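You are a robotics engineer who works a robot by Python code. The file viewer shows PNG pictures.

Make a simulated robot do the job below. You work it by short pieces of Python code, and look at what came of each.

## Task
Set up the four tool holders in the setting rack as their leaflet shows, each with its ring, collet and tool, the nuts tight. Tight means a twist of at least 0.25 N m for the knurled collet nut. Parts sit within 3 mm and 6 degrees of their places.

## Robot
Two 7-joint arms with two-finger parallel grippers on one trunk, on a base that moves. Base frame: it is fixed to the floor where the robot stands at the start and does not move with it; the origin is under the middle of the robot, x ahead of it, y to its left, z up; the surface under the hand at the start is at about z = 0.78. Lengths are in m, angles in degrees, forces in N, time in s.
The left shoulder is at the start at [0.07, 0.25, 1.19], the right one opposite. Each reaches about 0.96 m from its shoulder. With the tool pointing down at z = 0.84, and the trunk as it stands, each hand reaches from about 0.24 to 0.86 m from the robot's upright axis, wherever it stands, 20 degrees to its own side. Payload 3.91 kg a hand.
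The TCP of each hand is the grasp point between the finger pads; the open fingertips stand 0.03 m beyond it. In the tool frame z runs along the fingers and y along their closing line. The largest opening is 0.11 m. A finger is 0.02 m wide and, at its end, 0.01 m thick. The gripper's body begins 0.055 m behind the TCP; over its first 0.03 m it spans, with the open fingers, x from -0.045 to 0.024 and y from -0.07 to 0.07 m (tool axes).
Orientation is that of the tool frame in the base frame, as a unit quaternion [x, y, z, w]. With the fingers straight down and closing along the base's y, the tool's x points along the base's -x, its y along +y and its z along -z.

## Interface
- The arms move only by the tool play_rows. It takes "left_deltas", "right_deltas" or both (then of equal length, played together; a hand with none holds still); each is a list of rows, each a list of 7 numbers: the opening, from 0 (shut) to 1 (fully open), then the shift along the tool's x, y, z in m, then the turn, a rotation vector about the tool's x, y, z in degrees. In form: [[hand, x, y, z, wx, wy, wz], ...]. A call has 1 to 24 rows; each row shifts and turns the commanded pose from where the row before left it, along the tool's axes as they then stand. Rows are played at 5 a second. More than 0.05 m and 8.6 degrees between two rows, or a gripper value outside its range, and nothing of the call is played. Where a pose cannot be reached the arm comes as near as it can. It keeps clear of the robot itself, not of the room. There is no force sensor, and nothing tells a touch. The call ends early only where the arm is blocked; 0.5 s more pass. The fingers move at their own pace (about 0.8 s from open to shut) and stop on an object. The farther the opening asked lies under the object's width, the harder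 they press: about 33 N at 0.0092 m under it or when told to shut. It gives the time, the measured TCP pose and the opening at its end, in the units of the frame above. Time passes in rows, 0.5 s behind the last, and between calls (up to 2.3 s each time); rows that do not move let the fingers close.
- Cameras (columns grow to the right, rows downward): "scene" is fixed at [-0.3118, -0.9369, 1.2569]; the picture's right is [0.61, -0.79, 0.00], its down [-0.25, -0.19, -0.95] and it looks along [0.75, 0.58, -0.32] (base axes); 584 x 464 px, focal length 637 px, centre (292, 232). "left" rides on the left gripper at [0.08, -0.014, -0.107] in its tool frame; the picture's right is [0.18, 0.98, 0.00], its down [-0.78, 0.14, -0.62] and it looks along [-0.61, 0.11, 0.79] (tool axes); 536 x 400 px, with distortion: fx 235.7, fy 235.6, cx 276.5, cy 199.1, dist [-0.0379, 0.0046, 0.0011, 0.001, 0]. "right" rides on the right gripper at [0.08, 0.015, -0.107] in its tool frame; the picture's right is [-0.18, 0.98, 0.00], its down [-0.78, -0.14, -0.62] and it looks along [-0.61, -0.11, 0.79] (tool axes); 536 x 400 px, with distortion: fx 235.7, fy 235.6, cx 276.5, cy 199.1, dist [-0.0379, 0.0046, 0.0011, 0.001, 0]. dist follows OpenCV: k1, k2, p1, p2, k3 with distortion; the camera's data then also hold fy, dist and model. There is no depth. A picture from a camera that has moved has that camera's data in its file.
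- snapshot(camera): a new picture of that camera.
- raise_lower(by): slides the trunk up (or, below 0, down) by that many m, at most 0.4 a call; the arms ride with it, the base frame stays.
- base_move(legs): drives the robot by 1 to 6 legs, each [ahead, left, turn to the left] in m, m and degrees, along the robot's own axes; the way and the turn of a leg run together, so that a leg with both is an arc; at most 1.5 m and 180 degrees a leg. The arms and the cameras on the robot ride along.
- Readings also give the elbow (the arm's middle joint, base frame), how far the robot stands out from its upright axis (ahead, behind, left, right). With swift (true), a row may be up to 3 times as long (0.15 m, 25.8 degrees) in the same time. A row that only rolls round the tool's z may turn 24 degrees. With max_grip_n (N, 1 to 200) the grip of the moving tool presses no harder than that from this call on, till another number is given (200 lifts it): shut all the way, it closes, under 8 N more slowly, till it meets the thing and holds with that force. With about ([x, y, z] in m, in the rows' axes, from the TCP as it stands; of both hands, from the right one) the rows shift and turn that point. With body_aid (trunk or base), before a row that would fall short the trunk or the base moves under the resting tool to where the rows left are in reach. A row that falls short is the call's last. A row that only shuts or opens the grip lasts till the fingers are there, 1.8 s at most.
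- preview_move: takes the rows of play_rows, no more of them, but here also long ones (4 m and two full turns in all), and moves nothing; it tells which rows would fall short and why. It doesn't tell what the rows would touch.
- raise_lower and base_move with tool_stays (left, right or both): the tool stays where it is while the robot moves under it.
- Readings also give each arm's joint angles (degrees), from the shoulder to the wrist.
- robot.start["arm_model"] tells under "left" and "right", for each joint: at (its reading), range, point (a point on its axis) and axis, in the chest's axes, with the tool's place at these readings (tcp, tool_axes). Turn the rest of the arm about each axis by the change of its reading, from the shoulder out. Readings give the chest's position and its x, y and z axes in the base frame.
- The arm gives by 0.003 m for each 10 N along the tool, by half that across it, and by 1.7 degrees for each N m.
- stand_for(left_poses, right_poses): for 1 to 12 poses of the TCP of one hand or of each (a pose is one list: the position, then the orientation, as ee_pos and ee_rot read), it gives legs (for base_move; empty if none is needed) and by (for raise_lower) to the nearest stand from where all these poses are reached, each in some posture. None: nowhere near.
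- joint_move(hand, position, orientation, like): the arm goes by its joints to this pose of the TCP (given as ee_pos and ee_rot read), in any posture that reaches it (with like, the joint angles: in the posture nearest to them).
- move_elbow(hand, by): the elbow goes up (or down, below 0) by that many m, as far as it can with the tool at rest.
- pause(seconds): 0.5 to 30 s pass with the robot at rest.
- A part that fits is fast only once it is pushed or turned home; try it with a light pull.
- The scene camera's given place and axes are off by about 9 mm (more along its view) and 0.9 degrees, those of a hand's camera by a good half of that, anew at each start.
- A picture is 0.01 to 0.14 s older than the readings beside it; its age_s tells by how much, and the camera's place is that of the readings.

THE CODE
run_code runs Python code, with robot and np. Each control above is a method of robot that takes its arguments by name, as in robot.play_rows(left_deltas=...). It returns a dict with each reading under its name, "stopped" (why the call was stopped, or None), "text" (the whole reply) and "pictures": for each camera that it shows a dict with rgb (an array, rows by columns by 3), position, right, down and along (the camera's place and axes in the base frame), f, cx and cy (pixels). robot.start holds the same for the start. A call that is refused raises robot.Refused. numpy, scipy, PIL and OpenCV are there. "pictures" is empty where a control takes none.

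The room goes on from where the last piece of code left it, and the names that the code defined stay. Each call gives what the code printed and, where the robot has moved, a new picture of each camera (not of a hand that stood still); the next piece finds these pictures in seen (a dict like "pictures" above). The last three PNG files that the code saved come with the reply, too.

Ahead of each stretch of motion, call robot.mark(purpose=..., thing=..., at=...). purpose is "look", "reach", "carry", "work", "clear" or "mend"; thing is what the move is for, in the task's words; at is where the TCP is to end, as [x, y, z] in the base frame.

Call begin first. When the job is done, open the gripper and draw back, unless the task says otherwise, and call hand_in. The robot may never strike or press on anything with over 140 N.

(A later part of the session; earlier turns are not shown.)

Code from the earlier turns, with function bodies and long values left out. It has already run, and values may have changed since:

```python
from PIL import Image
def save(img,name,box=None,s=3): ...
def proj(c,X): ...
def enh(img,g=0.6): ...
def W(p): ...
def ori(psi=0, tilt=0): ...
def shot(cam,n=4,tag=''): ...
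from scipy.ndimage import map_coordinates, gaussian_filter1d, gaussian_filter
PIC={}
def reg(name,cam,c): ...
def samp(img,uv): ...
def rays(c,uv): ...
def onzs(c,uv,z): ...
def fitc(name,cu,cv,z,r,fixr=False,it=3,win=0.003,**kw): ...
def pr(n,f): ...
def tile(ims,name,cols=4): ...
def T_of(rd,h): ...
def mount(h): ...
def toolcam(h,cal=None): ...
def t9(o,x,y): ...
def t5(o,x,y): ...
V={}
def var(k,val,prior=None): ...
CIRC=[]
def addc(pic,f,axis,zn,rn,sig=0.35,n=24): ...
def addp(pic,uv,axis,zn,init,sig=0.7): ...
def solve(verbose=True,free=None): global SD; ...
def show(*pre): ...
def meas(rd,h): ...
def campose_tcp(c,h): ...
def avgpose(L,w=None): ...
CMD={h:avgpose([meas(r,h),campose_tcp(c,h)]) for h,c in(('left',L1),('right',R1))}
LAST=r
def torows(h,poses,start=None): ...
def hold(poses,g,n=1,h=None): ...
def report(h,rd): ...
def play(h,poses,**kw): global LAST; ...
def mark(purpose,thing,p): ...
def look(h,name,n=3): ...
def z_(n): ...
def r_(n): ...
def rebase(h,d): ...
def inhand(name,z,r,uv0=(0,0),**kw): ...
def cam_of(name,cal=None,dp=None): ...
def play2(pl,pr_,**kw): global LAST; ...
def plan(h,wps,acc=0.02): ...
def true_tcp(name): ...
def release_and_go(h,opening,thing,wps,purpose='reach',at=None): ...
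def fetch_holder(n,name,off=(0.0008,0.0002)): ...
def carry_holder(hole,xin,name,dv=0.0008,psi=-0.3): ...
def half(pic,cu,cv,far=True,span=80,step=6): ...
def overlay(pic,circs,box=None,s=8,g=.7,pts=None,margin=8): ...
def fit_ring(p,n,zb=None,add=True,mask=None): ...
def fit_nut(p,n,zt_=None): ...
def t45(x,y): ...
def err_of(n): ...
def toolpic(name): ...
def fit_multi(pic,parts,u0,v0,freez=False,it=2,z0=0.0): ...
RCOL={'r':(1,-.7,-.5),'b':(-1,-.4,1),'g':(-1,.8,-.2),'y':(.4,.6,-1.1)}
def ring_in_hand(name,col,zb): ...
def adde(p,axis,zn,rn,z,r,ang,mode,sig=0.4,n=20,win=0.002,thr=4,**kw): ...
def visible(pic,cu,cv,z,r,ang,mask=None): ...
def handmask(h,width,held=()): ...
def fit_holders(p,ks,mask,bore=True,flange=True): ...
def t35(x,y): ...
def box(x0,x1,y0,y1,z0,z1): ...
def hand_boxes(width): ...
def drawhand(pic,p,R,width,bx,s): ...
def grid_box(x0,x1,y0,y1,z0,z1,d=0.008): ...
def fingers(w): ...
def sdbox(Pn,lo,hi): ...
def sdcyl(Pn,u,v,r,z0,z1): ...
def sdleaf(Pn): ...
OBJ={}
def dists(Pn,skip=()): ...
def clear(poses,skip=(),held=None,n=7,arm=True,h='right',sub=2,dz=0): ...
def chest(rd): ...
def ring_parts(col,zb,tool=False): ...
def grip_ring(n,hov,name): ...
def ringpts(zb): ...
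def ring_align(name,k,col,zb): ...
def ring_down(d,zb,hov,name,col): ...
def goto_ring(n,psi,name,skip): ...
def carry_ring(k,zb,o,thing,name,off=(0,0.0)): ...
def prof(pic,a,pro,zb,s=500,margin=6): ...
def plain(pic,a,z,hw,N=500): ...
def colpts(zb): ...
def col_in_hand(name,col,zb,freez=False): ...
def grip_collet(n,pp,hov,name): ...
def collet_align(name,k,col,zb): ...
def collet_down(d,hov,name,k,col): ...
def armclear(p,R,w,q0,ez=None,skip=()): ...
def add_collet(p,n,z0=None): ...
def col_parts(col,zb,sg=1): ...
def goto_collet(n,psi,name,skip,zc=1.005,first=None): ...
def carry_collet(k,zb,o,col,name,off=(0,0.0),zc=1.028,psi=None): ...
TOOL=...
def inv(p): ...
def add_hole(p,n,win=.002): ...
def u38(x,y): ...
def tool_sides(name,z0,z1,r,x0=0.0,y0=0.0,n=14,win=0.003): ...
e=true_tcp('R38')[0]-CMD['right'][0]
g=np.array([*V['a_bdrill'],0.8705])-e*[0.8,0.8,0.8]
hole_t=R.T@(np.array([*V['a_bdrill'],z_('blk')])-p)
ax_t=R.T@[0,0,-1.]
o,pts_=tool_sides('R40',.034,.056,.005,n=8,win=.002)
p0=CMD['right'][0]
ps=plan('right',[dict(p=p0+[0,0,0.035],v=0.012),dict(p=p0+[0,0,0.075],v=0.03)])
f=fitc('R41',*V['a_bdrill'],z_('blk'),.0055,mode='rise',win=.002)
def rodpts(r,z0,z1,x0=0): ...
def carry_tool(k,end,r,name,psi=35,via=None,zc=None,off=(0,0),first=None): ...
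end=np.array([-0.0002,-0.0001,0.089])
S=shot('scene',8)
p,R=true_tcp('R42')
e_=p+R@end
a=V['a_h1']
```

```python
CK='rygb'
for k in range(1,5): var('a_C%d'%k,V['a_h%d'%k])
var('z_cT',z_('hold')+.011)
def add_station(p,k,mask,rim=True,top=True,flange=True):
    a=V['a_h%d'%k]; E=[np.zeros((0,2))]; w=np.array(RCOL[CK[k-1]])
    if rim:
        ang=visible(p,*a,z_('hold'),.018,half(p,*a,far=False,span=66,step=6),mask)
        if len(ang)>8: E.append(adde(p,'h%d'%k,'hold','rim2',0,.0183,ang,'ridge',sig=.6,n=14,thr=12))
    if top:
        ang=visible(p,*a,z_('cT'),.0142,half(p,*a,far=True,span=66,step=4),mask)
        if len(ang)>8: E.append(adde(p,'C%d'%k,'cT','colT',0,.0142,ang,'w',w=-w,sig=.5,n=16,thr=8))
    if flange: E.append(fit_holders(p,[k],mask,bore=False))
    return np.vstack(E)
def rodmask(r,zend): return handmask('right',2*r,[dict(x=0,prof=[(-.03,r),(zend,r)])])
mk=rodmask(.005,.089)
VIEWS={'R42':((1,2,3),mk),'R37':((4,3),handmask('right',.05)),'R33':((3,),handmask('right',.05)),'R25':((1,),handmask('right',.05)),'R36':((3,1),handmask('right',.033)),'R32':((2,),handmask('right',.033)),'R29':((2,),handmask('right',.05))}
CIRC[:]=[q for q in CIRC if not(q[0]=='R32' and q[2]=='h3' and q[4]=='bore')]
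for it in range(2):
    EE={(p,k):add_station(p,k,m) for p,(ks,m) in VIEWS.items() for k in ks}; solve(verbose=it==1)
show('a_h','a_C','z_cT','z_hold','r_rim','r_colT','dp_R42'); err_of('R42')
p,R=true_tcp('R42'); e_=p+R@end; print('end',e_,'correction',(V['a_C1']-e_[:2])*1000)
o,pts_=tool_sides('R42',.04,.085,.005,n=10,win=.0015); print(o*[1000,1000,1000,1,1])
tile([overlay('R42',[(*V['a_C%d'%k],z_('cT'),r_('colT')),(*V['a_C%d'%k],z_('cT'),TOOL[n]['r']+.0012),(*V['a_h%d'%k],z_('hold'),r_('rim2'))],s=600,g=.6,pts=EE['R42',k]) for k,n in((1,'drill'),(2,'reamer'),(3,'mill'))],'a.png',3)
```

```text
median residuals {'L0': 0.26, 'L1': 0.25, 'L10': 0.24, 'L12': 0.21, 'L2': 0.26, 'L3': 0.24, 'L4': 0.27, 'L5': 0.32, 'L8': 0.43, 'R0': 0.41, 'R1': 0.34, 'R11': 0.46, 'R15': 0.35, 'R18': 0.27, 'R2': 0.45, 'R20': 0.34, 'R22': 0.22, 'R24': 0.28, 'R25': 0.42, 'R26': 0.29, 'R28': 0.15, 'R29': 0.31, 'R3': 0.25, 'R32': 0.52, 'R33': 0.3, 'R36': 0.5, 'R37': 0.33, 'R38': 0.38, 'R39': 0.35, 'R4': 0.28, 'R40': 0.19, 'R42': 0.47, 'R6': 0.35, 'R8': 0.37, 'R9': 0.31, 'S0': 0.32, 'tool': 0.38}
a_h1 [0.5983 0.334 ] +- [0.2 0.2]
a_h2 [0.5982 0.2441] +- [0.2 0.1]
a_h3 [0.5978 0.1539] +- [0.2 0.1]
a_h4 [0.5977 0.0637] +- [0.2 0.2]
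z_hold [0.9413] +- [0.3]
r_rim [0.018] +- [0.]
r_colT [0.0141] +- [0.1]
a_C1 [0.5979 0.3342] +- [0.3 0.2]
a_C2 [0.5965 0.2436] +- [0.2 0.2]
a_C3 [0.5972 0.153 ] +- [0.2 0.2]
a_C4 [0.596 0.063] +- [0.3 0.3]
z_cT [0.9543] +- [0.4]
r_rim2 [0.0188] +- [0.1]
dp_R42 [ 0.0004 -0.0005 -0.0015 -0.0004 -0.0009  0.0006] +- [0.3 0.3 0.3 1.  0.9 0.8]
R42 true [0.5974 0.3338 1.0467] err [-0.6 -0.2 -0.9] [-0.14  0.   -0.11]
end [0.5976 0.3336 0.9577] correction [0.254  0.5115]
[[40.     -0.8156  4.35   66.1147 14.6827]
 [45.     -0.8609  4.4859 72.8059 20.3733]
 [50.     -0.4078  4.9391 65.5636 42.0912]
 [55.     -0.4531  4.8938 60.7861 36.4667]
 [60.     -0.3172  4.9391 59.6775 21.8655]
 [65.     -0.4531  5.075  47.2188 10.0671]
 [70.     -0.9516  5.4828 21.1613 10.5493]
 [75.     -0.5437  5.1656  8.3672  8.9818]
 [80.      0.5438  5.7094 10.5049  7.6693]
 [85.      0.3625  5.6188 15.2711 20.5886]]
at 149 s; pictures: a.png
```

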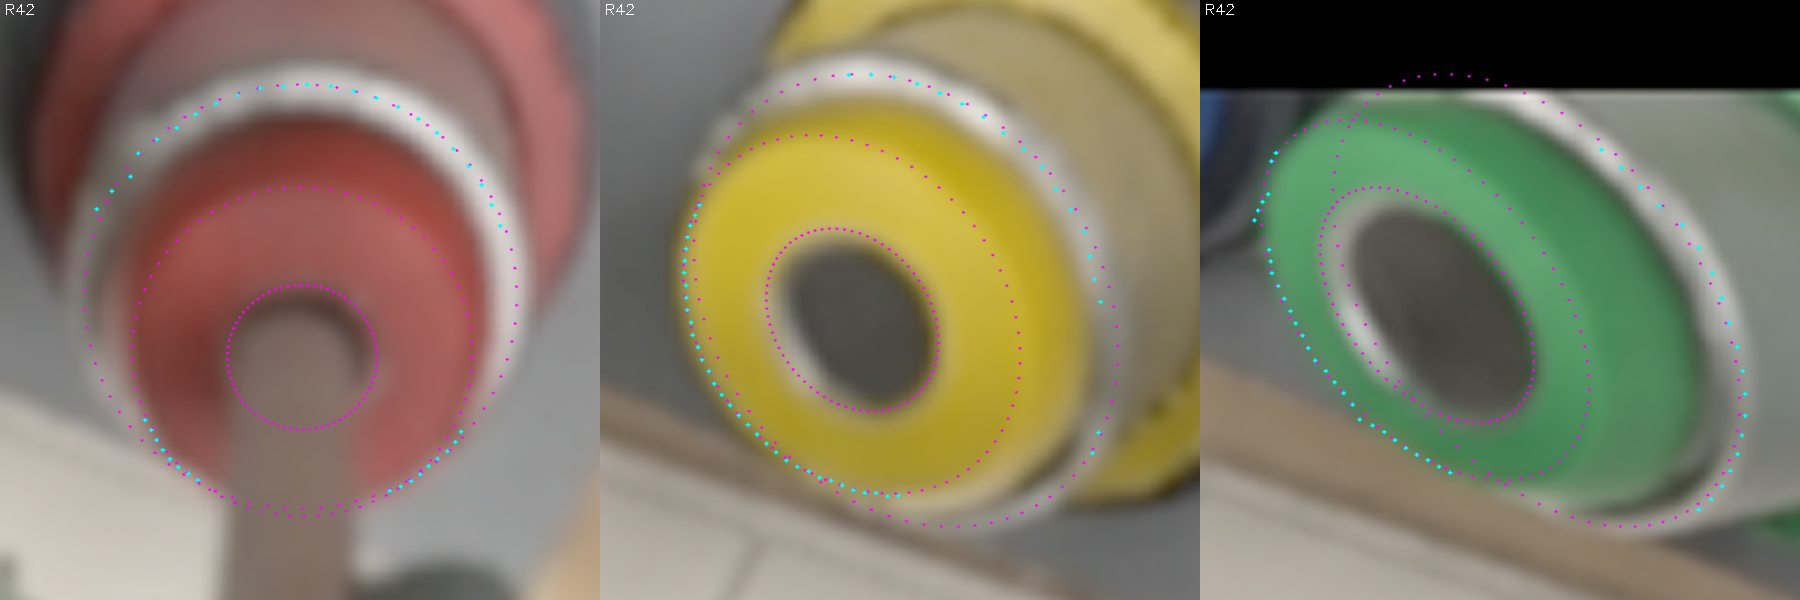

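```python
def tool_start(d,hov,zend,name):
    p0=CMD['right'][0]; t=p0[:2]+d; ez=true_tcp(hov)[0][2]-p0[2]; z0=0.9533+zend-ez
    ps=plan('right',[dict(p=[*t,z0+0.0015],v=0.003),dict(p=[*t,z0-0.006],v=0.0025)]); print(len(ps))
    play('right',ps); c=look('right',name); dz=c['tcp'][0][2]-CMD['right'][0][2]-ez; print('held back mm',dz*1000)
    Image.fromarray(overlay(name,[],box=(278,150,65),s=700,g=.6)).save('a.png')
    return dz,ez
dz,ez=tool_start(np.array([0.0003,0.0007]),'R42',0.089,'R43')
if dz<0.0015:
    p0=CMD['right'][0]; ze=0.9533-0.040+0.089-ez
    ps=plan('right',[dict(p=[*p0[:2],ze+0.004],v=0.008),dict(p=[*p0[:2],ze],v=0.004)]); print(len(ps))
    play('right',ps); c=look('right','R44'); print('held back mm',(c['tcp'][0][2]-CMD['right'][0][2]-ez)*1000)
    Image.fromarray(overlay('R44',[],box=(278,170,65),s=700,g=.6)).save('b.png')
S=shot('scene',4); save(enh(S['rgb'],.7),'c.png',(140,110,280,250),6)
```

```text
5
right t 150.2 at [0.5976 0.3332 1.0352] err mm [-0.7 -1.6 -2. ] deg [-0.15  0.05 -0.08] width 0.0094 q [91.4, -16.2, -85.6, 83.0, 90.8, -94.1, 64.6] elbow [ 0.64 -0.04  1.2 ] 
R43 camera-derived TCP minus command, mm [ 1.2  0.1 -1. ] [-0.1   0.1   0.02]
held back mm -0.5954718450464913
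5
right t 151.7 at [0.5976 0.334  1.0027] err mm [-0.7 -0.8 -0.5] deg [-0.2   0.15 -0.08] width 0.0094 q [88.6, -16.1, -88.2, 83.2, 88.3, -92.0, 64.6] elbow [ 0.64 -0.04  1.18] 
R44 camera-derived TCP minus command, mm [-0.4 -0.5 -0.5] [ 0.03  0.22 -0.02]
held back mm 0.36920998470924005
at 152 s; pictures: scene, right, a.png, b.png, c.png
```

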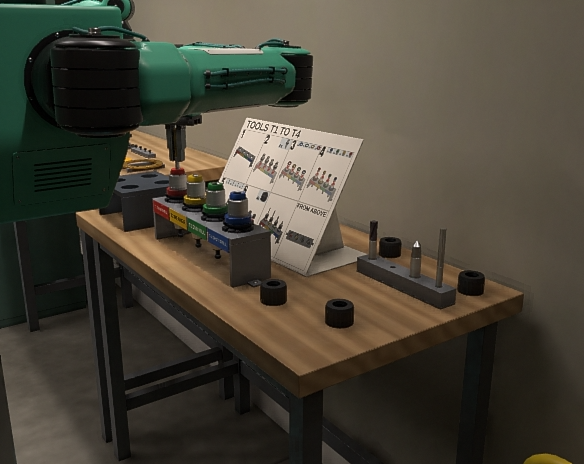

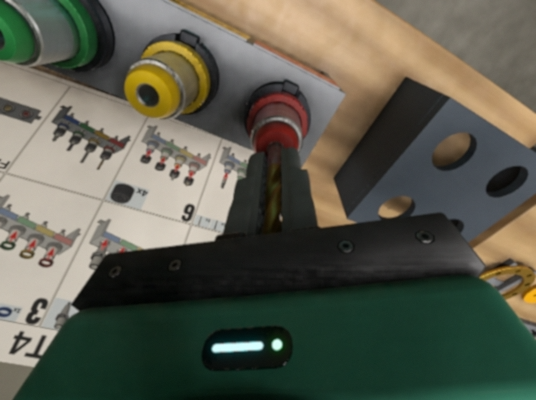

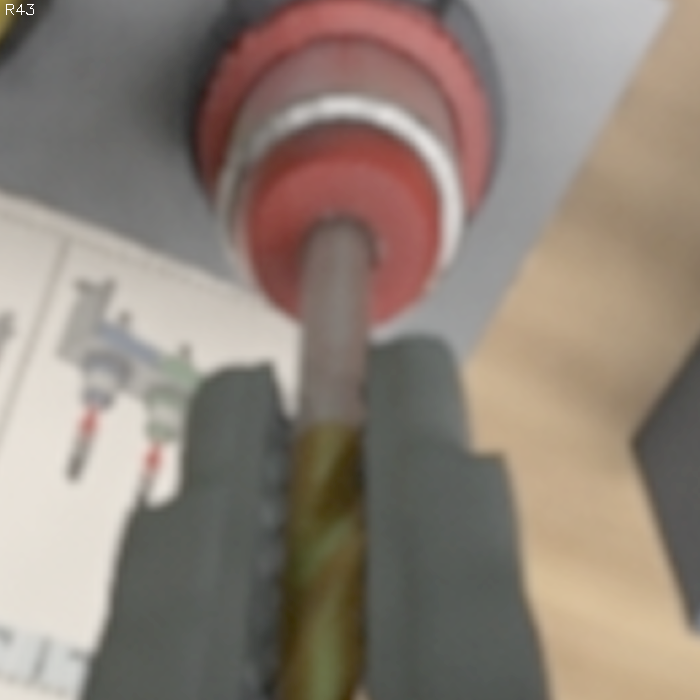

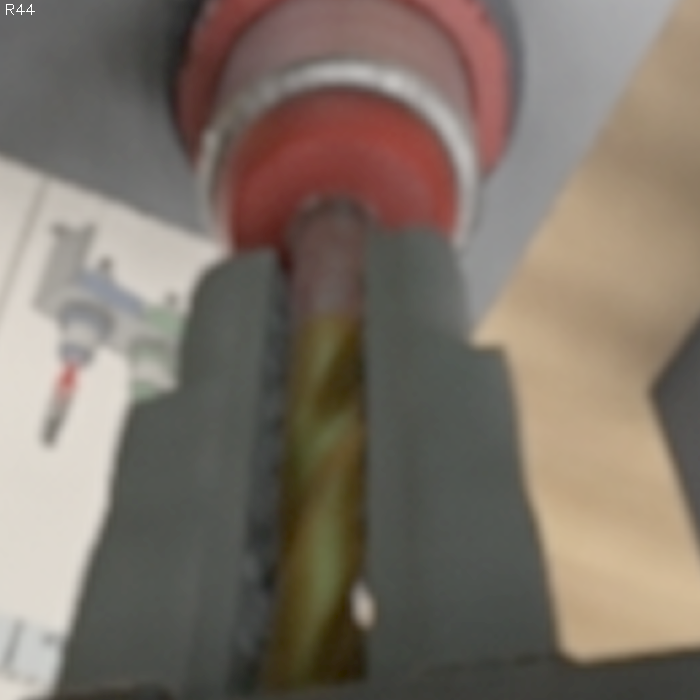

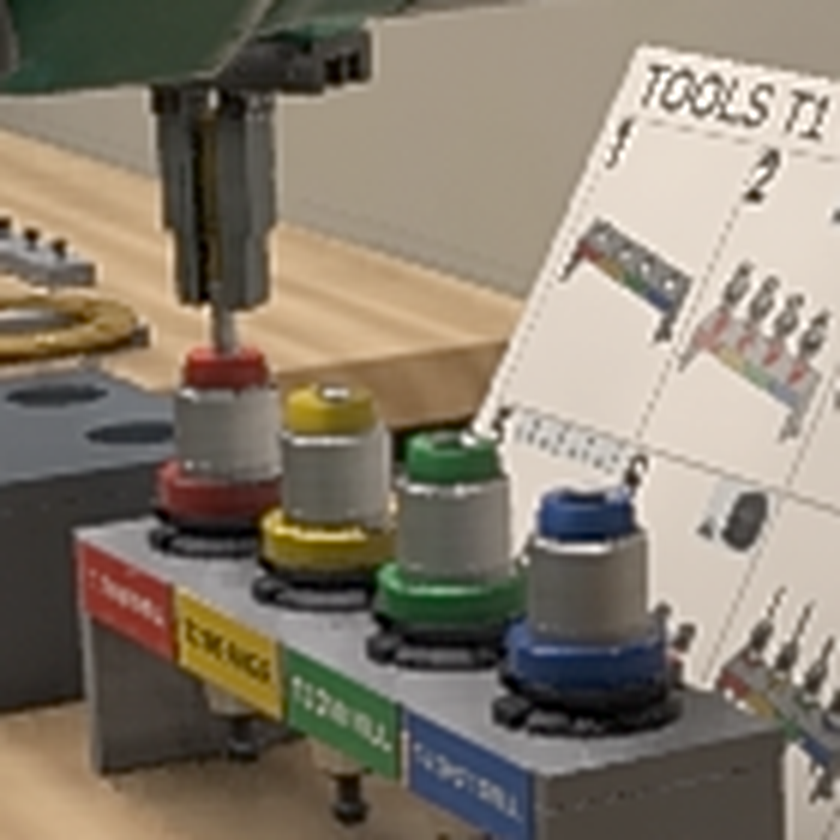

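```python
ims=[]
for p,n in(('L1','FR'),('L1','FL'),('L1','BR'),('L2','FL'),('R11','h3'),('R6','h2')):
    a=V['a_'+n]; best=[]
    c=cam_of(p); ang=np.radians(half(p,*a,span=70,step=7))
    for z in np.arange(0.89,0.93,0.0005):
        for r0 in np.arange(0.011,0.016,0.00025):
            f=lambda r: proj(c,np.stack([a[0]+r*np.cos(ang),a[1]+r*np.sin(ang),np.full(len(ang),z)],1))
            g_=c['rgb'].mean(2); u1=f(r0-.0006);u2=f(r0+.0006)
            best.append(((map_coordinates(g_,[u1[:,1],u1[:,0]],order=1)-map_coordinates(g_,[u2[:,1],u2[:,0]],order=1)).mean(),z,r0))
    b=max(best); print(p,n,np.round(b,4)); ims.append(overlay(p,[(*a,b[1],b[2]),(*a,z_('hold'),.0169)],s=400))
tile(ims,'a.png',3)
```

```text
L1 FR [89.7515  0.914   0.0125]
L1 FL [69.2175  0.9135  0.0128]
L1 BR [52.3033  0.9125  0.013 ]
L2 FL [52.0155  0.9155  0.0115]
R11 h3 [11.748  0.891  0.011]
R6 h2 [6.3906 0.8905 0.011 ]
at 152 s; pictures: a.png
```

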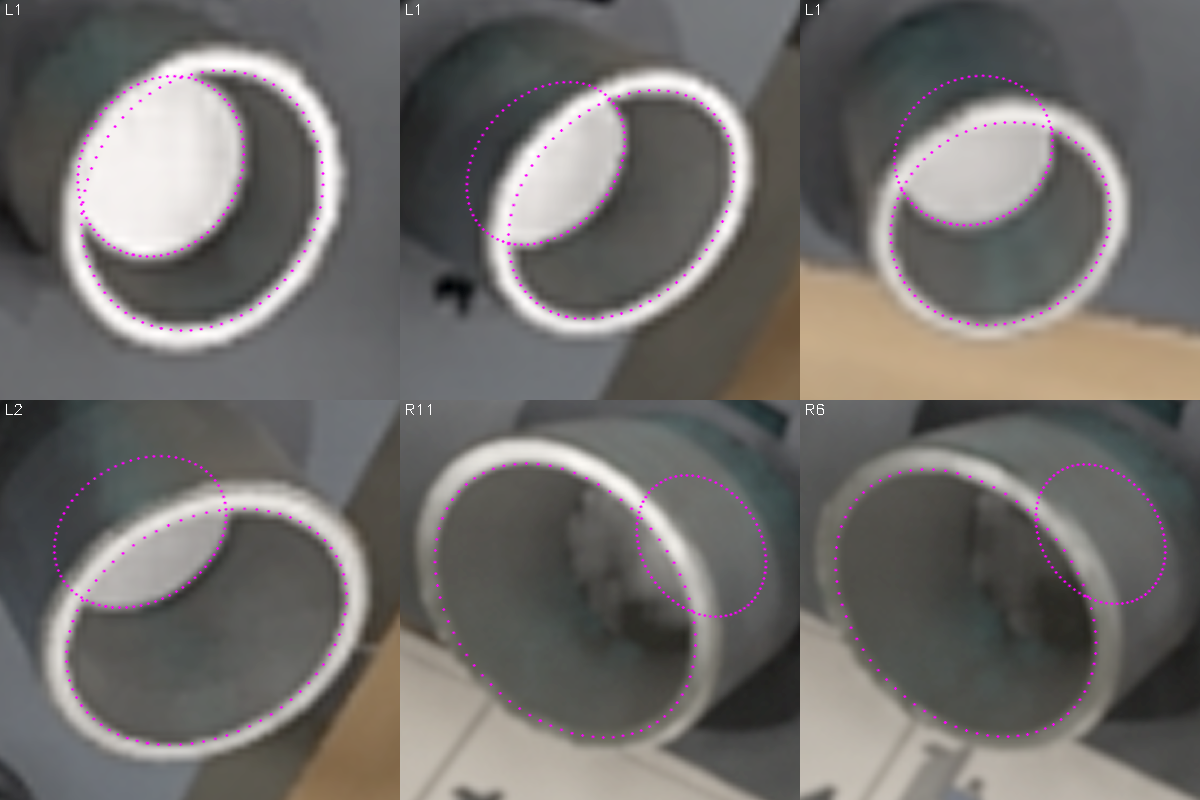

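```python
p0=CMD['right'][0]
play('right',plan('right',[dict(p=p0-[0,0,0.0025],v=0.003)])); c=look('right','R45'); print('held back mm',(c['tcp'][0][2]-CMD['right'][0][2]-ez)*1000)
mark('clear','twist drill',p0+[-0.04,-0.03,0.02]); play('right',hold([],0.034,1,'right'))
OBJ['T1']=(*V['a_h1'],.006,.93,1.046)
def goto_tool(n,psi,name,zg,skip=(),tilt=0,op=0.034,zc=1.02,via=(0.66,-0.08)):
    p0,R0=CMD['right']; R=ori(psi,tilt); a=V['a_b'+n]; g=np.array([*a,zg])
    ps=plan('right',[dict(p=p0+R0@[0.045,0,-0.018],b=0.03,v=.03),dict(p=[*via,zc],b=0.1,g=op),dict(p=[*a,0.985],R=R,b=0.035),dict(p=[*a,z_(n)+0.012],v=.02)]); print(len(ps))
    m=clear(ps,skip=skip,n=9); m2=clear([(g,R,op/.11)],skip=('table',),sub=1,n=6)
    pv=robot.preview_move(right_deltas=torows('right',ps))['text']; print(pv)
    assert m>0.006 and m2>0.007 and 'every row' in pv
    mark('reach',TOOL[n]['name'],g)
    play('right',ps); look('right',name)
    for q in TOOL:
        if q in OBJ: add_hole(name,q)
    solve(free=['dp_'+name],verbose=False); err_of(name)
    Image.fromarray(overlay(name,[(*a,z_('blk'),TOOL[n]['r']+.0003),(*a,.848,TOOL[n]['r']),(*a,z_(n),TOOL[n]['r'])],box=(278,145,65),s=800,g=.6)).save('a.png')
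goto_tool('reamer',35,'R46',0.877)
S=shot('scene',4); save(enh(S['rgb'],.7),'c.png',(140,110,280,250),6)
```

```text
right t 152.1 at [0.5977 0.3341 1.0025] err mm [-0.6 -0.7  1.8] deg [-0.2   0.15 -0.08] width 0.0094 q [88.5, -16.2, -88.2, 83.0, 88.3, -92.0, 64.5] elbow [ 0.64 -0.04  1.18] 
R45 camera-derived TCP minus command, mm [-0.4 -0.5  1.8] [ 0.01  0.22 -0.01]
held back mm 2.706583096046211
right t 152.7 at [0.5991 0.336  0.9991] err mm [ 0.8  1.2 -1.6] deg [-0.26  0.26 -0.08] width 0.0342 q [88.4, -16.2, -88.3, 82.9, 88.2, -91.9, 64.4] elbow [ 0.64 -0.04  1.18] 
20
fing-reamer 10 (row 18); fing-T1 10 (row 0); body-T1 15 (row 0); fing-C1 21 (row 0); fing-H1 32 (row 0); fing-spot 33 (row 19); fing-C2 36 (row 2); fing-C3 37 (row 4); fing-C4 38 (row 7)
end joints [ 81.  52. -87.  88.  85. -86.   2.] elbow [ 0.52 -0.47  1.15]
fing-reamer 10 (row 0); body-reamer 15 (row 0); fing-spot 18 (row 0); fing-block 38 (row 0); wrist-reamer 47 (row 0); body-spot 56 (row 0)
end joints [ 80.  51. -94.  86.  85. -78.   2.] elbow [ 0.52 -0.46  1.14]
every row is in reach
right t 157.3 at [ 0.8263 -0.2628  0.9294] err mm [-0.3 -0.7 -2.8] deg [-0.05  0.1   0.03] width 0.0342 q [80.7, 52.2, -86.6, 89.2, 84.3, -85.9, 2.3] elbow [ 0.52 -0.47  1.15] 
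R46 camera-derived TCP minus command, mm [-0.  -0.3 -2.5] [0.09 0.19 0.08]
R46 true [ 0.8268 -0.2627  0.9287] err [ 0.1 -0.7 -3.4] [-0.05  0.15  0.02]
at 157 s; pictures: scene, right, a.png, c.png
```

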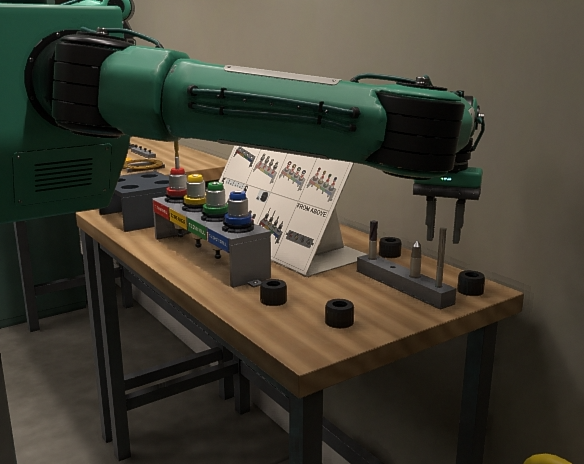

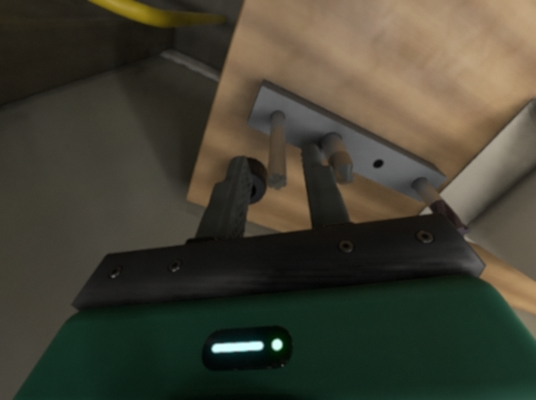

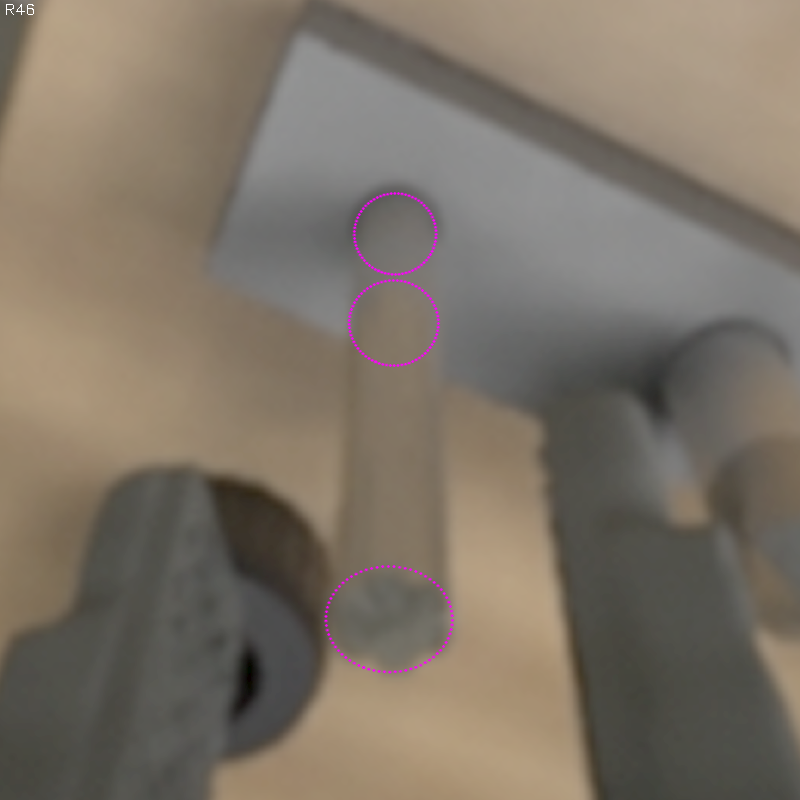

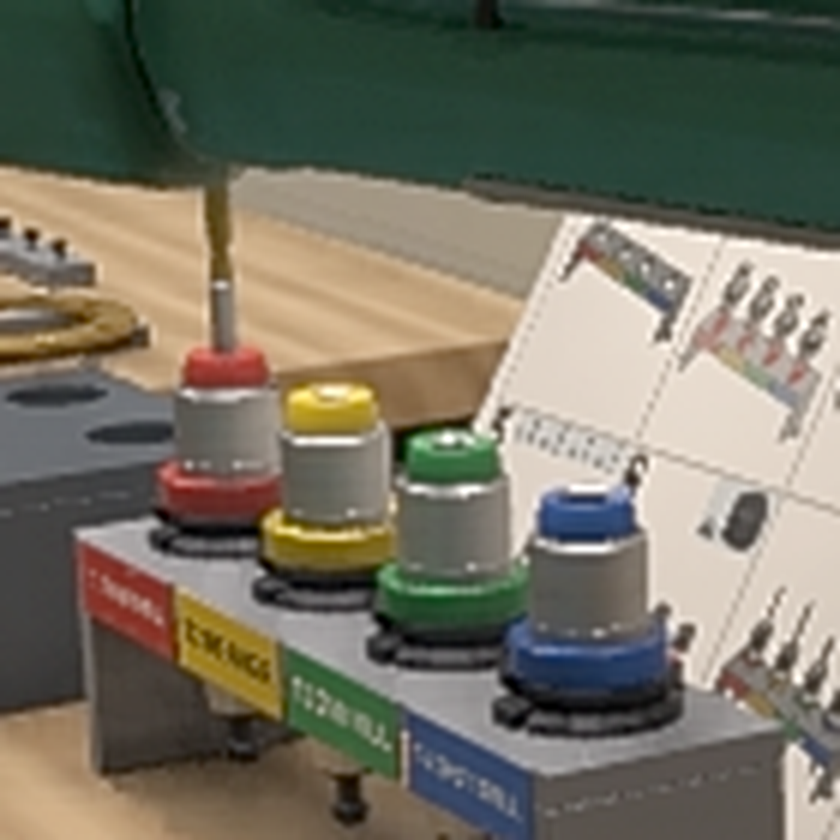

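```python
def grip_tool(n,hov,name,zg):
    r0=TOOL[n]['r']; e=true_tcp(hov)[0]-CMD['right'][0]; e[2]=-0.001; R=CMD['right'][1]
    g=np.array([*V['a_b'+n],zg])-e+R@[0,0.0003,0]
    ps=plan('right',[dict(p=g,v=0.016,g=2*r0+0.012)]); ps=hold(ps,2*r0+0.012,1); ps=hold(ps,2*r0-0.008,1)
    play('right',ps); look('right',name)
    for q in TOOL:
        if q in OBJ: add_hole(name,q)
    solve(free=['dp_'+name],verbose=False); err_of(name); OBJ.pop(n)
    p,R=true_tcp(name); end=R.T@(np.array([*V['a_b'+n],0.7828])-p); print('end in the tool frame',end*1000)
    assert abs(LAST['right_gripper_width']-2*r0+.0005)<0.0015
    a=V['a_b'+n]; Image.fromarray(overlay(name,[(*a,z_('blk'),r0+.0003),(*a,.848,r0)],box=(278,170,65),s=700,g=.6)).save('b.png')
    return end
def tool_align(k,end,r0,name):
    mk=rodmask(r0,end[2])
    for it in range(2):
        EE={j:add_station(name,j,mk,top=j>=k) for j in range(max(1,k-1),min(4,k+1)+1)}
        solve(free=['dp_'+name]+(['a_C%d'%k] if it else []),verbose=it==1)
    err_of(name); p,R=true_tcp(name)
    o,pts_=tool_sides(name,.04,end[2]-.012,r0,n=8,win=.0015); print((o*[1000,1000,1000,1,1]).round(1))
    ok=(o[:,3]>12)&(o[:,4]>12)&(np.abs(o[:,2]-r0)<.0005); ey=np.median(o[ok,1]) if ok.sum()>1 else -0.0003
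    e_=p+R@[end[0],ey,end[2]]; pp,info,E2=fit_multi(name,[(z_('cT'),r_('colT'),visible(name,*V['a_C%d'%k],z_('cT'),.0142,half(name,*V['a_C%d'%k],span=88,step=4),mk),-np.array(RCOL[CK[k-1]]))],*V['a_C%d'%k])
    print('end',e_,'y',ey,'to holder axis',(V['a_h%d'%k]-e_[:2])*1000,'to collet',(V['a_C%d'%k]-e_[:2])*1000,'direct',(pp[:2]-e_[:2])*1000,info)
    S=shot('scene',6); reg('S_','scene',S); uv=proj(cam_of('S_'),e_)[0]
    Image.fromarray(np.hstack([overlay('S_',[],box=(*uv,25),s=700,g=.6),overlay(name,[(*e_,r0),(*V['a_h%d'%k],.9533,.0142),(*V['a_h%d'%k],.9533,r0+.0012)],box=(278,125,40),s=700,g=.6,pts=EE[k])])).save('a.png')
    return e_
end=grip_tool('reamer','R46','R47',0.877)
p0=CMD['right'][0]; mark('carry','reamer',[*V['a_h2'],1.008])
carry_tool(2,end,.006,'R48',first=[dict(p=p0+[0,0,0.035],v=0.012)],via=(0.68,-0.06))
e_=tool_align(2,end,.006,'R48')
```

```text
right t 159.0 at [ 0.8261 -0.2615  0.8764] err mm [-0.3 -0.4 -1.6] deg [0.1  0.05 0.05] width 0.0115 q [76.2, 51.0, -88.2, 87.1, 81.7, -80.5, 1.9] elbow [ 0.52 -0.47  1.13] 
R47 camera-derived TCP minus command, mm [ 0.1  0.1 -1.1] [ 0.11  0.16 -0.03]
R47 true [ 0.8264 -0.2619  0.8766] err [ 0.1 -0.8 -1.4] [0.07 0.1  0.01]
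end in the tool frame [-0.1792 -0.4509 93.8015]
23
held-C2 22 (row 20); fing-spot 25 (row 0); held-H2 33 (row 20); held-C3 33 (row 17); held-C4 42 (row 15); held-spot 44 (row 0); held-H3 44 (row 17)
end joints [ 95.  -4. -85.  97.  95. -94.  67.] elbow [ 0.66 -0.12  1.23]
every row is in reach
right t 163.9 at [0.5991 0.2451 1.0514] err mm [ 1.2  0.7 -0.7] deg [0.05 0.15 0.05] width 0.0115 q [92.9, -3.5, -85.2, 98.7, 93.4, -94.1, 67.6] elbow [ 0.66 -0.12  1.21] 
R48 camera-derived TCP minus command, mm [ 0.3 -0.3 -0.4] [-0.1   0.03  0.  ]
median residuals {'R29': 0.31, 'R32': 0.55, 'R42': 0.47, 'R48': 0.47}
R48 true [0.5982 0.2438 1.0517] err [ 0.3 -0.6 -0.5] [-0.01  0.03 -0.05]
[[40.  -0.7  5.6 77.6 17.6]
 [46.  -0.7  5.7 76.1 22.4]
 [51.9 -0.4  5.9 65.9 27.9]
 [57.9 -0.4  6.  63.1 27.9]
 [63.9 -0.5  6.  55.2 29.3]
 [69.9 -0.7  6.1 41.7 24.7]
 [75.8 -0.5  5.8 30.4 30.2]
 [81.8 -1.   6.4 19.5 27.1]]
end [0.5986 0.2434 0.9579] y -0.0005671875000000006 to holder axis [-0.3528  0.6907] to collet [-2.009   0.2532] direct [-1.6817  0.5015] [(25, 0.37)]
at 164 s; pictures: scene, right, b.png, a.png
```

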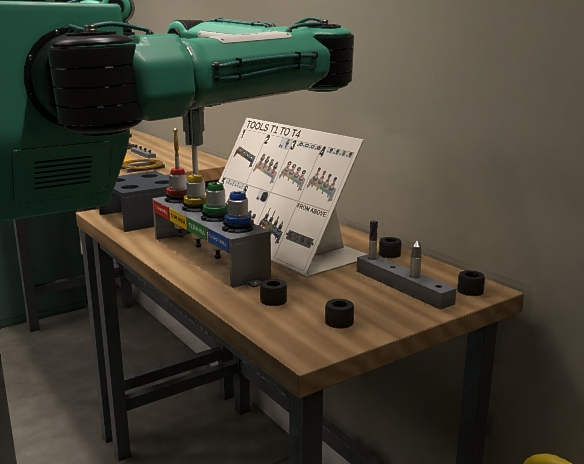

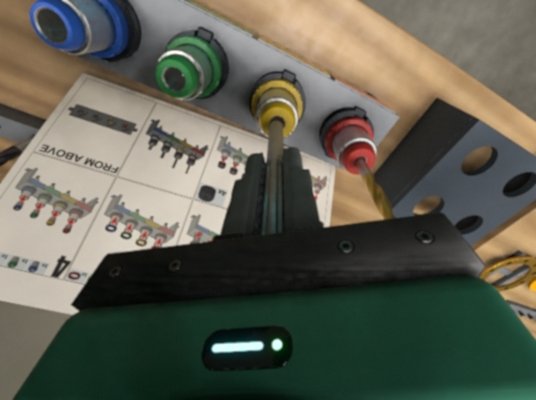

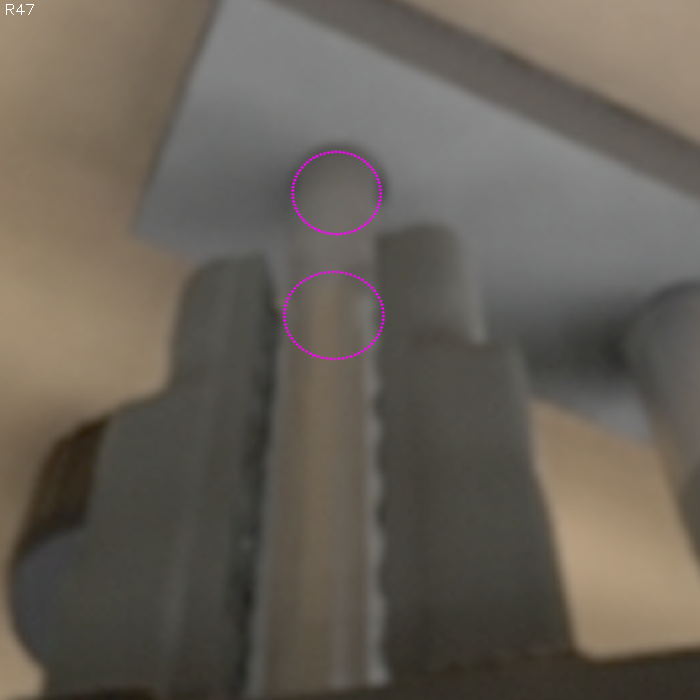

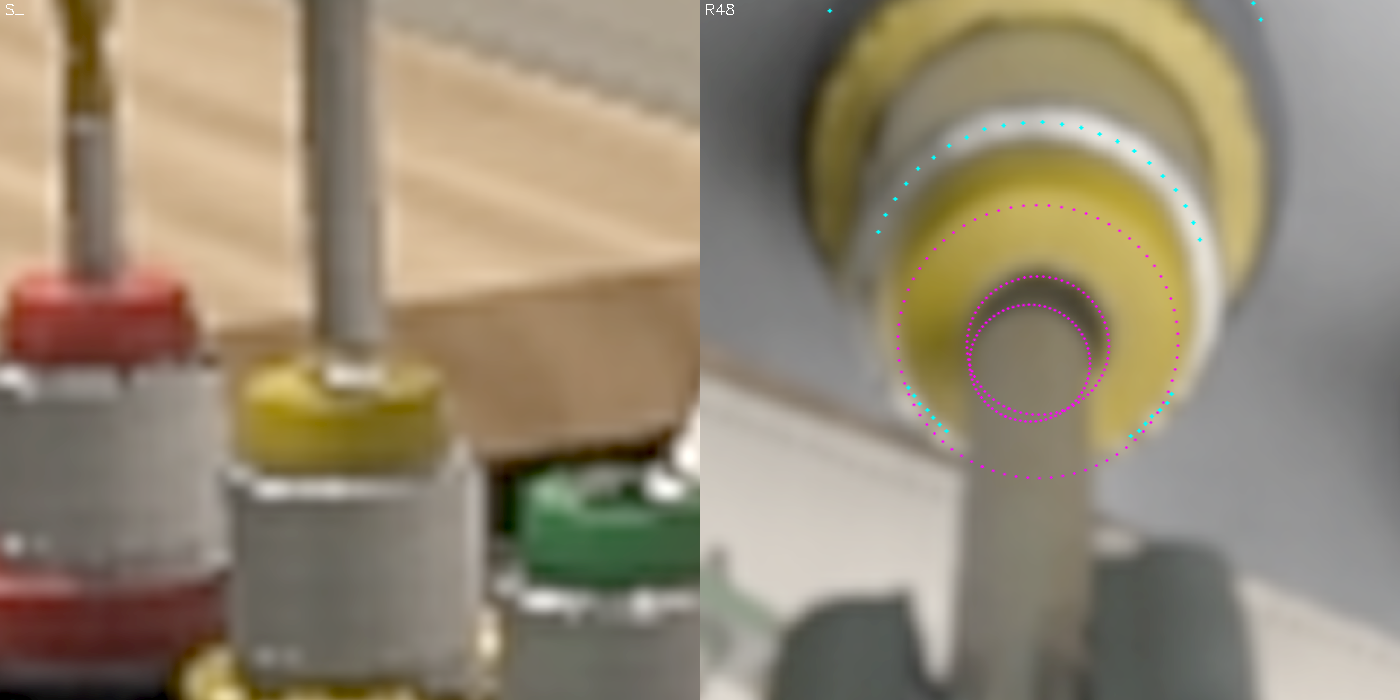

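```python
def tool_finish(end,ez,name):
    p0=CMD['right'][0]; ze=0.9135+end[2]-ez-0.0018
    ps=plan('right',[dict(p=[*p0[:2],ze+0.005],v=0.009),dict(p=[*p0[:2],ze],v=0.003)]); print(len(ps))
    play('right',ps); c=look('right',name); print('held back mm',(c['tcp'][0][2]-CMD['right'][0][2]-ez)*1000,'end at',c['tcp'][0][2]-end[2])
    Image.fromarray(overlay(name,[],box=(278,170,65),s=700,g=.6)).save('b.png')
    S=shot('scene',4); save(enh(S['rgb'],.7),'c.png',(140,110,280,250),6)
dz,ez=tool_start(np.array([-0.0012,0.0006]),'R48',end[2],'R49')
if dz<0.0015: tool_finish(end,ez,'R50')
```

```text
5
right t 165.2 at [0.5956 0.2443 1.0413] err mm [-1.  -0.7 -0.3] deg [0.1  0.05 0.05] width 0.0115 q [92.5, -3.5, -86.5, 99.0, 92.8, -92.9, 67.9] elbow [ 0.66 -0.12  1.21] 
R49 camera-derived TCP minus command, mm [ 1.4 -0.4  0.3] [-0.07  0.08  0.01]
held back mm 0.47621803327624335
6
right t 166.7 at [0.5975 0.2442 1.0053] err mm [ 0.9 -0.8 -0.7] deg [ 0.05 -0.1   0.03] width 0.0115 q [89.7, -3.5, -89.3, 99.3, 89.5, -90.7, 68.0] elbow [ 0.66 -0.12  1.19] 
R50 camera-derived TCP minus command, mm [ 1.1 -0.5 -0.1] [-0.01 -0.16  0.01]
held back mm 0.09822700283934616 end at 0.9117982270028393
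at 167 s; pictures: scene, right, a.png, b.png, c.png
```

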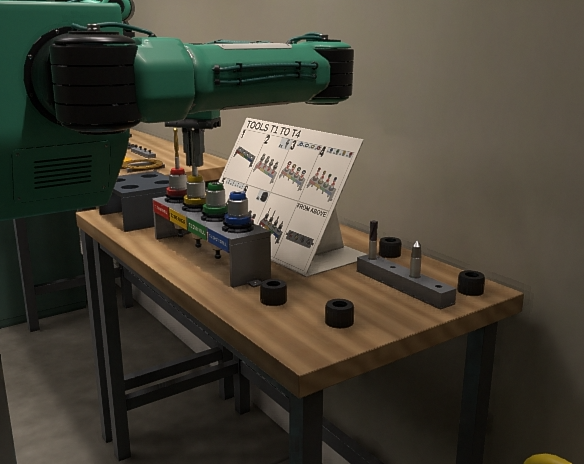

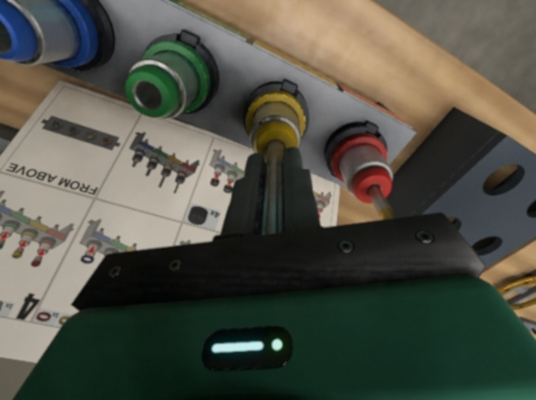

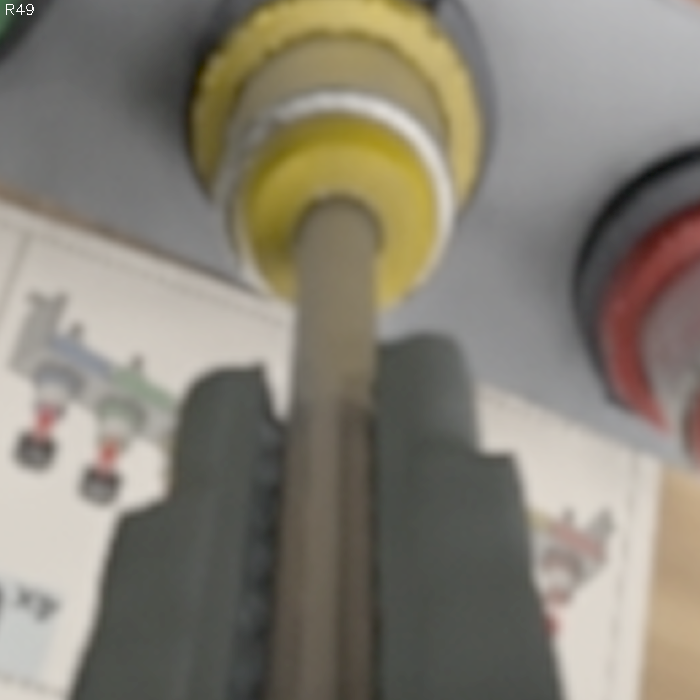

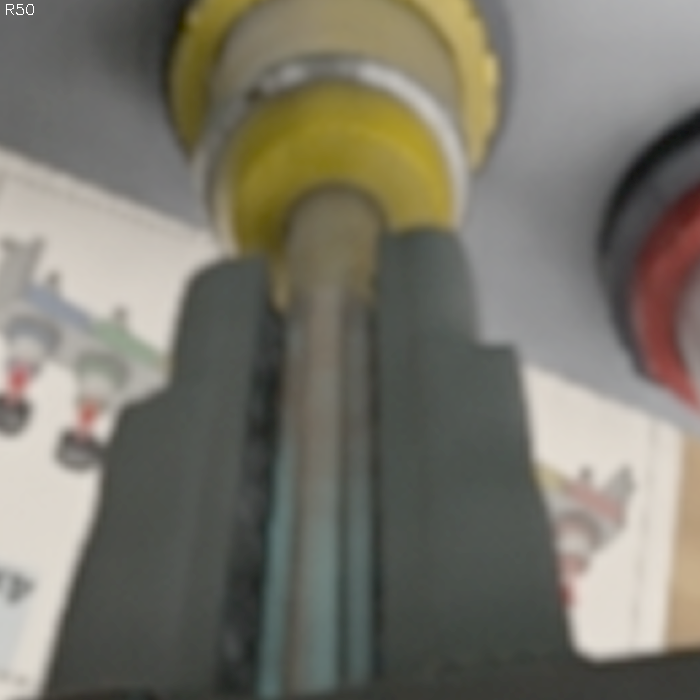

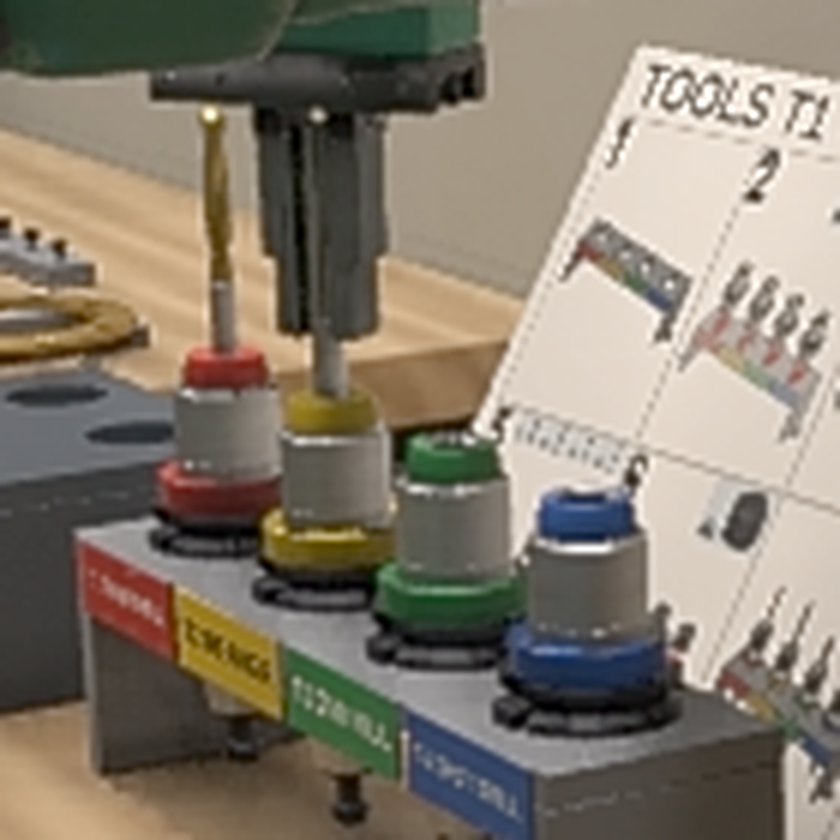

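```python
p0=CMD['right'][0]
play('right',plan('right',[dict(p=p0-[0,0,0.0025],v=0.003)])); c=look('right','R51'); print('held back mm',(c['tcp'][0][2]-CMD['right'][0][2]-ez)*1000)
print('slip check',np.abs(PIC['R48'][1]['rgb'][160:230,268:284].astype(float).mean((1,2))-PIC['R51'][1]['rgb'][160:230,268:284].mean((1,2))).mean())
mark('clear','reamer',p0+[-0.04,-0.03,0.02]); play('right',hold([],0.036,1,'right')); look('right','R52')
S=shot('scene',6); reg('S13','scene',S)
Image.fromarray(overlay('S13',[(*V['a_h1'],1.045,.005),(*V['a_h2'],1.05,.006),(*V['a_h1'],.953,.0142),(*V['a_h2'],.953,.0142)],box=(187,155,40),s=900)).save('a.png')
OBJ['T2']=(*V['a_h2'],.007,.93,1.052)
cp,cR=chest(LAST); q0=np.array([78.,30,-90,88,85,-80,0]); a=V['a_bmill']
for psi in(35,50,65,80,95):
    for t in(0,10):
        R=ori(psi,t); p=np.array([*a,0.845])-R@[0,0,0.02]
        b,q,e,J=armclear(p,R,.032,q0,-0.07,skip=('mill',))
        print(psi,t,q.round(0),round(e,1),' '.join('%s %.0f'%(k,v*1000) for k,v in b[:5]))
```

```text
right t 167.1 at [0.5974 0.244  1.0053] err mm [ 0.8 -1.   1.8] deg [ 0.1  -0.21  0.03] width 0.0115 q [89.6, -3.4, -89.3, 99.3, 89.4, -90.6, 68.0] elbow [ 0.66 -0.12  1.19] 
R51 camera-derived TCP minus command, mm [ 1.1 -1.1  2.1] [ 0.18 -0.16 -0.13]
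held back mm 2.4082432216763205
slip check 1.2511904761904764
right t 168.0 at [0.5958 0.2444 1.0028] err mm [-0.8 -0.6 -0.7] deg [ 0.1  -0.21  0.03] width 0.0366 q [89.4, -3.4, -89.5, 99.4, 89.1, -90.5, 68.0] elbow [ 0.66 -0.13  1.19] 
R52 camera-derived TCP minus command, mm [ 0.6  0.4 -0.6] [ 0.11 -0.08  0.03]
35 0 [ 78.  33. -93.  85.  81. -80.  19.] 0.0 body-leaflet 2 wrist-leaflet 9 fore-leaflet 19 fing-block 26 fing-leaflet 36
35 10 [ 78.  38. -94.  92.  76. -70.  22.] 0.0 body-leaflet 7 fing-block 24 fing-leaflet 37 wrist-leaflet 37 fore-leaflet 49
50 0 [ 78.  33. -93.  85.  81. -80.   4.] 0.0 body-leaflet 3 wrist-leaflet 9 fore-leaflet 19 fing-block 26 fing-leaflet 34
50 10 [ 78.  38. -93.  91.  79. -69.   5.] 0.0 body-leaflet 14 fing-block 24 fing-leaflet 40 wrist-leaflet 41 fore-leaflet 52
65 0 [ 78.  33. -93.  85.  81. -80. -11.] 0.0 wrist-leaflet 9 body-leaflet 12 fore-leaflet 19 fing-block 26 fing-leaflet 36
65 10 [ 78.  38. -93.  90.  82. -70. -12.] 0.0 fing-block 24 body-leaflet 25 wrist-leaflet 43 fing-leaflet 46 fore-leaflet 54
80 0 [ 78.  33. -93.  85.  81. -80. -26.] 0.0 wrist-leaflet 9 body-leaflet 10 fore-leaflet 19 fing-block 26 fing-leaflet 42
80 10 [ 78.  37. -93.  88.  86. -71. -29.] 0.0 fing-block 24 body-leaflet 28 wrist-leaflet 44 fing-leaflet 53 fore-leaflet 54
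95 0 [ 78.  33. -93.  85.  81. -80. -41.] 0.0 wrist-leaflet 9 body-leaflet 13 fore-leaflet 19 fing-block 26 fing-leaflet 49
95 10 [ 78.  36. -93.  86.  88. -72. -46.] 0.0 fing-block 24 body-leaflet 30 wrist-leaflet 42 fore-leaflet 52 fing-leaflet 61
at 168 s; pictures: scene, right, a.png
```

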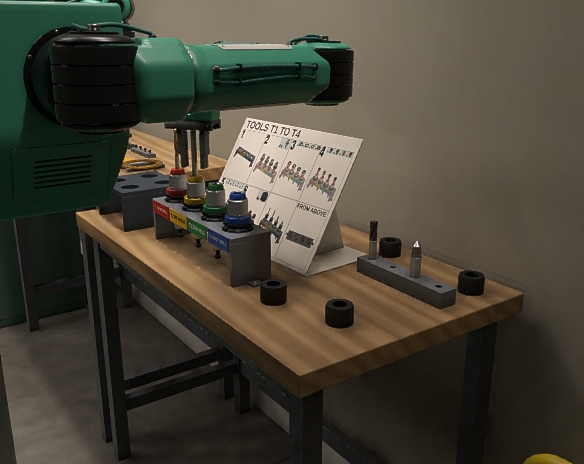

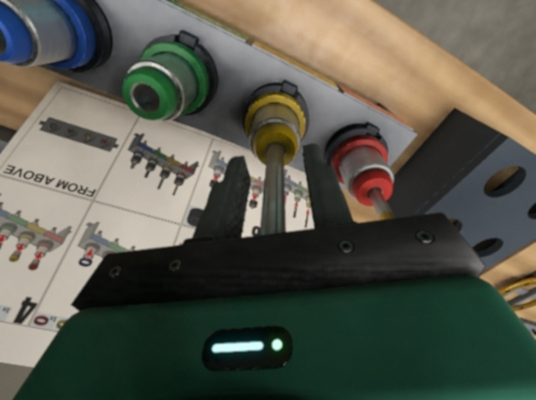

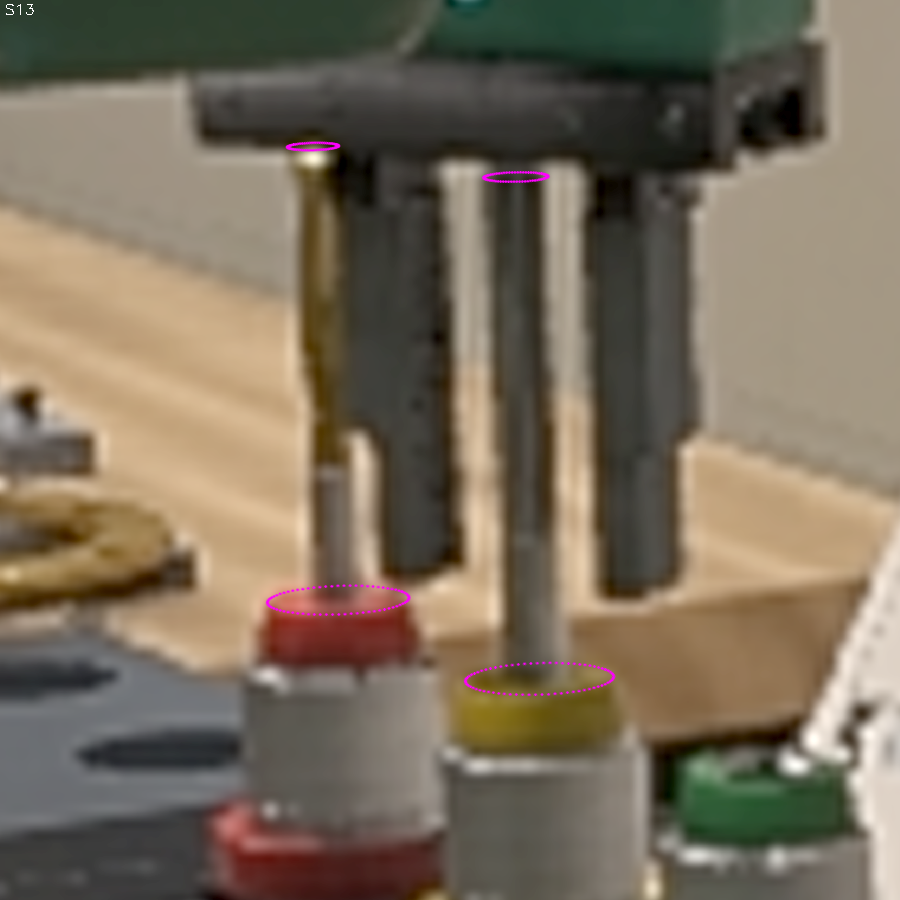

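```python
RM=ori(70,10); a=V['a_bmill']; gm=np.array([*a,0.845])-RM@[0.001,0,0.02]
p0,R0=CMD['right']; hv=gm+[0,0,0.04]
ps=plan('right',[dict(p=p0+R0@[0.045,0,-0.018],b=0.03,v=.03),dict(p=[0.65,-0.09,1.02],R=ori(50,5),b=0.09),dict(p=[hv[0]-.005,hv[1]-.012,0.965],R=RM,b=0.035),dict(p=hv,v=.02)]); print(len(ps))
m=clear(ps,n=9); m2=clear([(gm,RM,.032/.11)],skip=('table',),sub=1,n=6)
pv=robot.preview_move(right_deltas=torows('right',ps))['text']; print(pv)
assert m>0.006 and m2>0.006 and 'every row' in pv
mark('reach','end mill',gm)
play('right',ps); look('right','R53')
for q in('mill','spot'): add_hole('R53',q)
f=fitc('R53',*V['a_bdrill'],z_('blk'),.0053,mode='rise',win=.002); pr('hole',f); addc('R53',f,'bdrill','blk','bhole')
solve(free=['dp_R53'],verbose=False); err_of('R53')
Image.fromarray(overlay('R53',[(*a,z_('blk'),.0083),(*a,.848,.008),(*a,z_('mill'),.008)],box=(278,145,65),s=800,g=.6)).save('a.png')
```

```text
17
fing-mill 7 (row 16); fing-T2 9 (row 0); body-T2 12 (row 0); body-leaflet 21 (row 16); fing-C2 24 (row 0); fing-H2 35 (row 0); body-T1 37 (row 0); fing-C4 38 (row 6); fing-C3 39 (row 2)
end joints [ 79.  38. -89.  91.  84. -75. -17.] elbow [ 0.58 -0.4   1.13]
fing-mill 5 (row 0); fing-block 25 (row 0); body-leaflet 27 (row 0); body-mill 31 (row 0); wrist-leaflet 45 (row 0); fing-leaflet 48 (row 0)
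end joints [ 78.  37. -94.  89.  84. -69. -18.] elbow [ 0.58 -0.39  1.13]
every row is in reach
Traceback (most recent call last):
  File "code79", line 7, in <module>
    assert m>0.006 and m2>0.006 and 'every row' in pv
           ^^^^^^^^^^^^^^^^^^^^^^^^^^^^^^^^^^^^^^^^^^
AssertionError
at 168 s; pictures: scene
```

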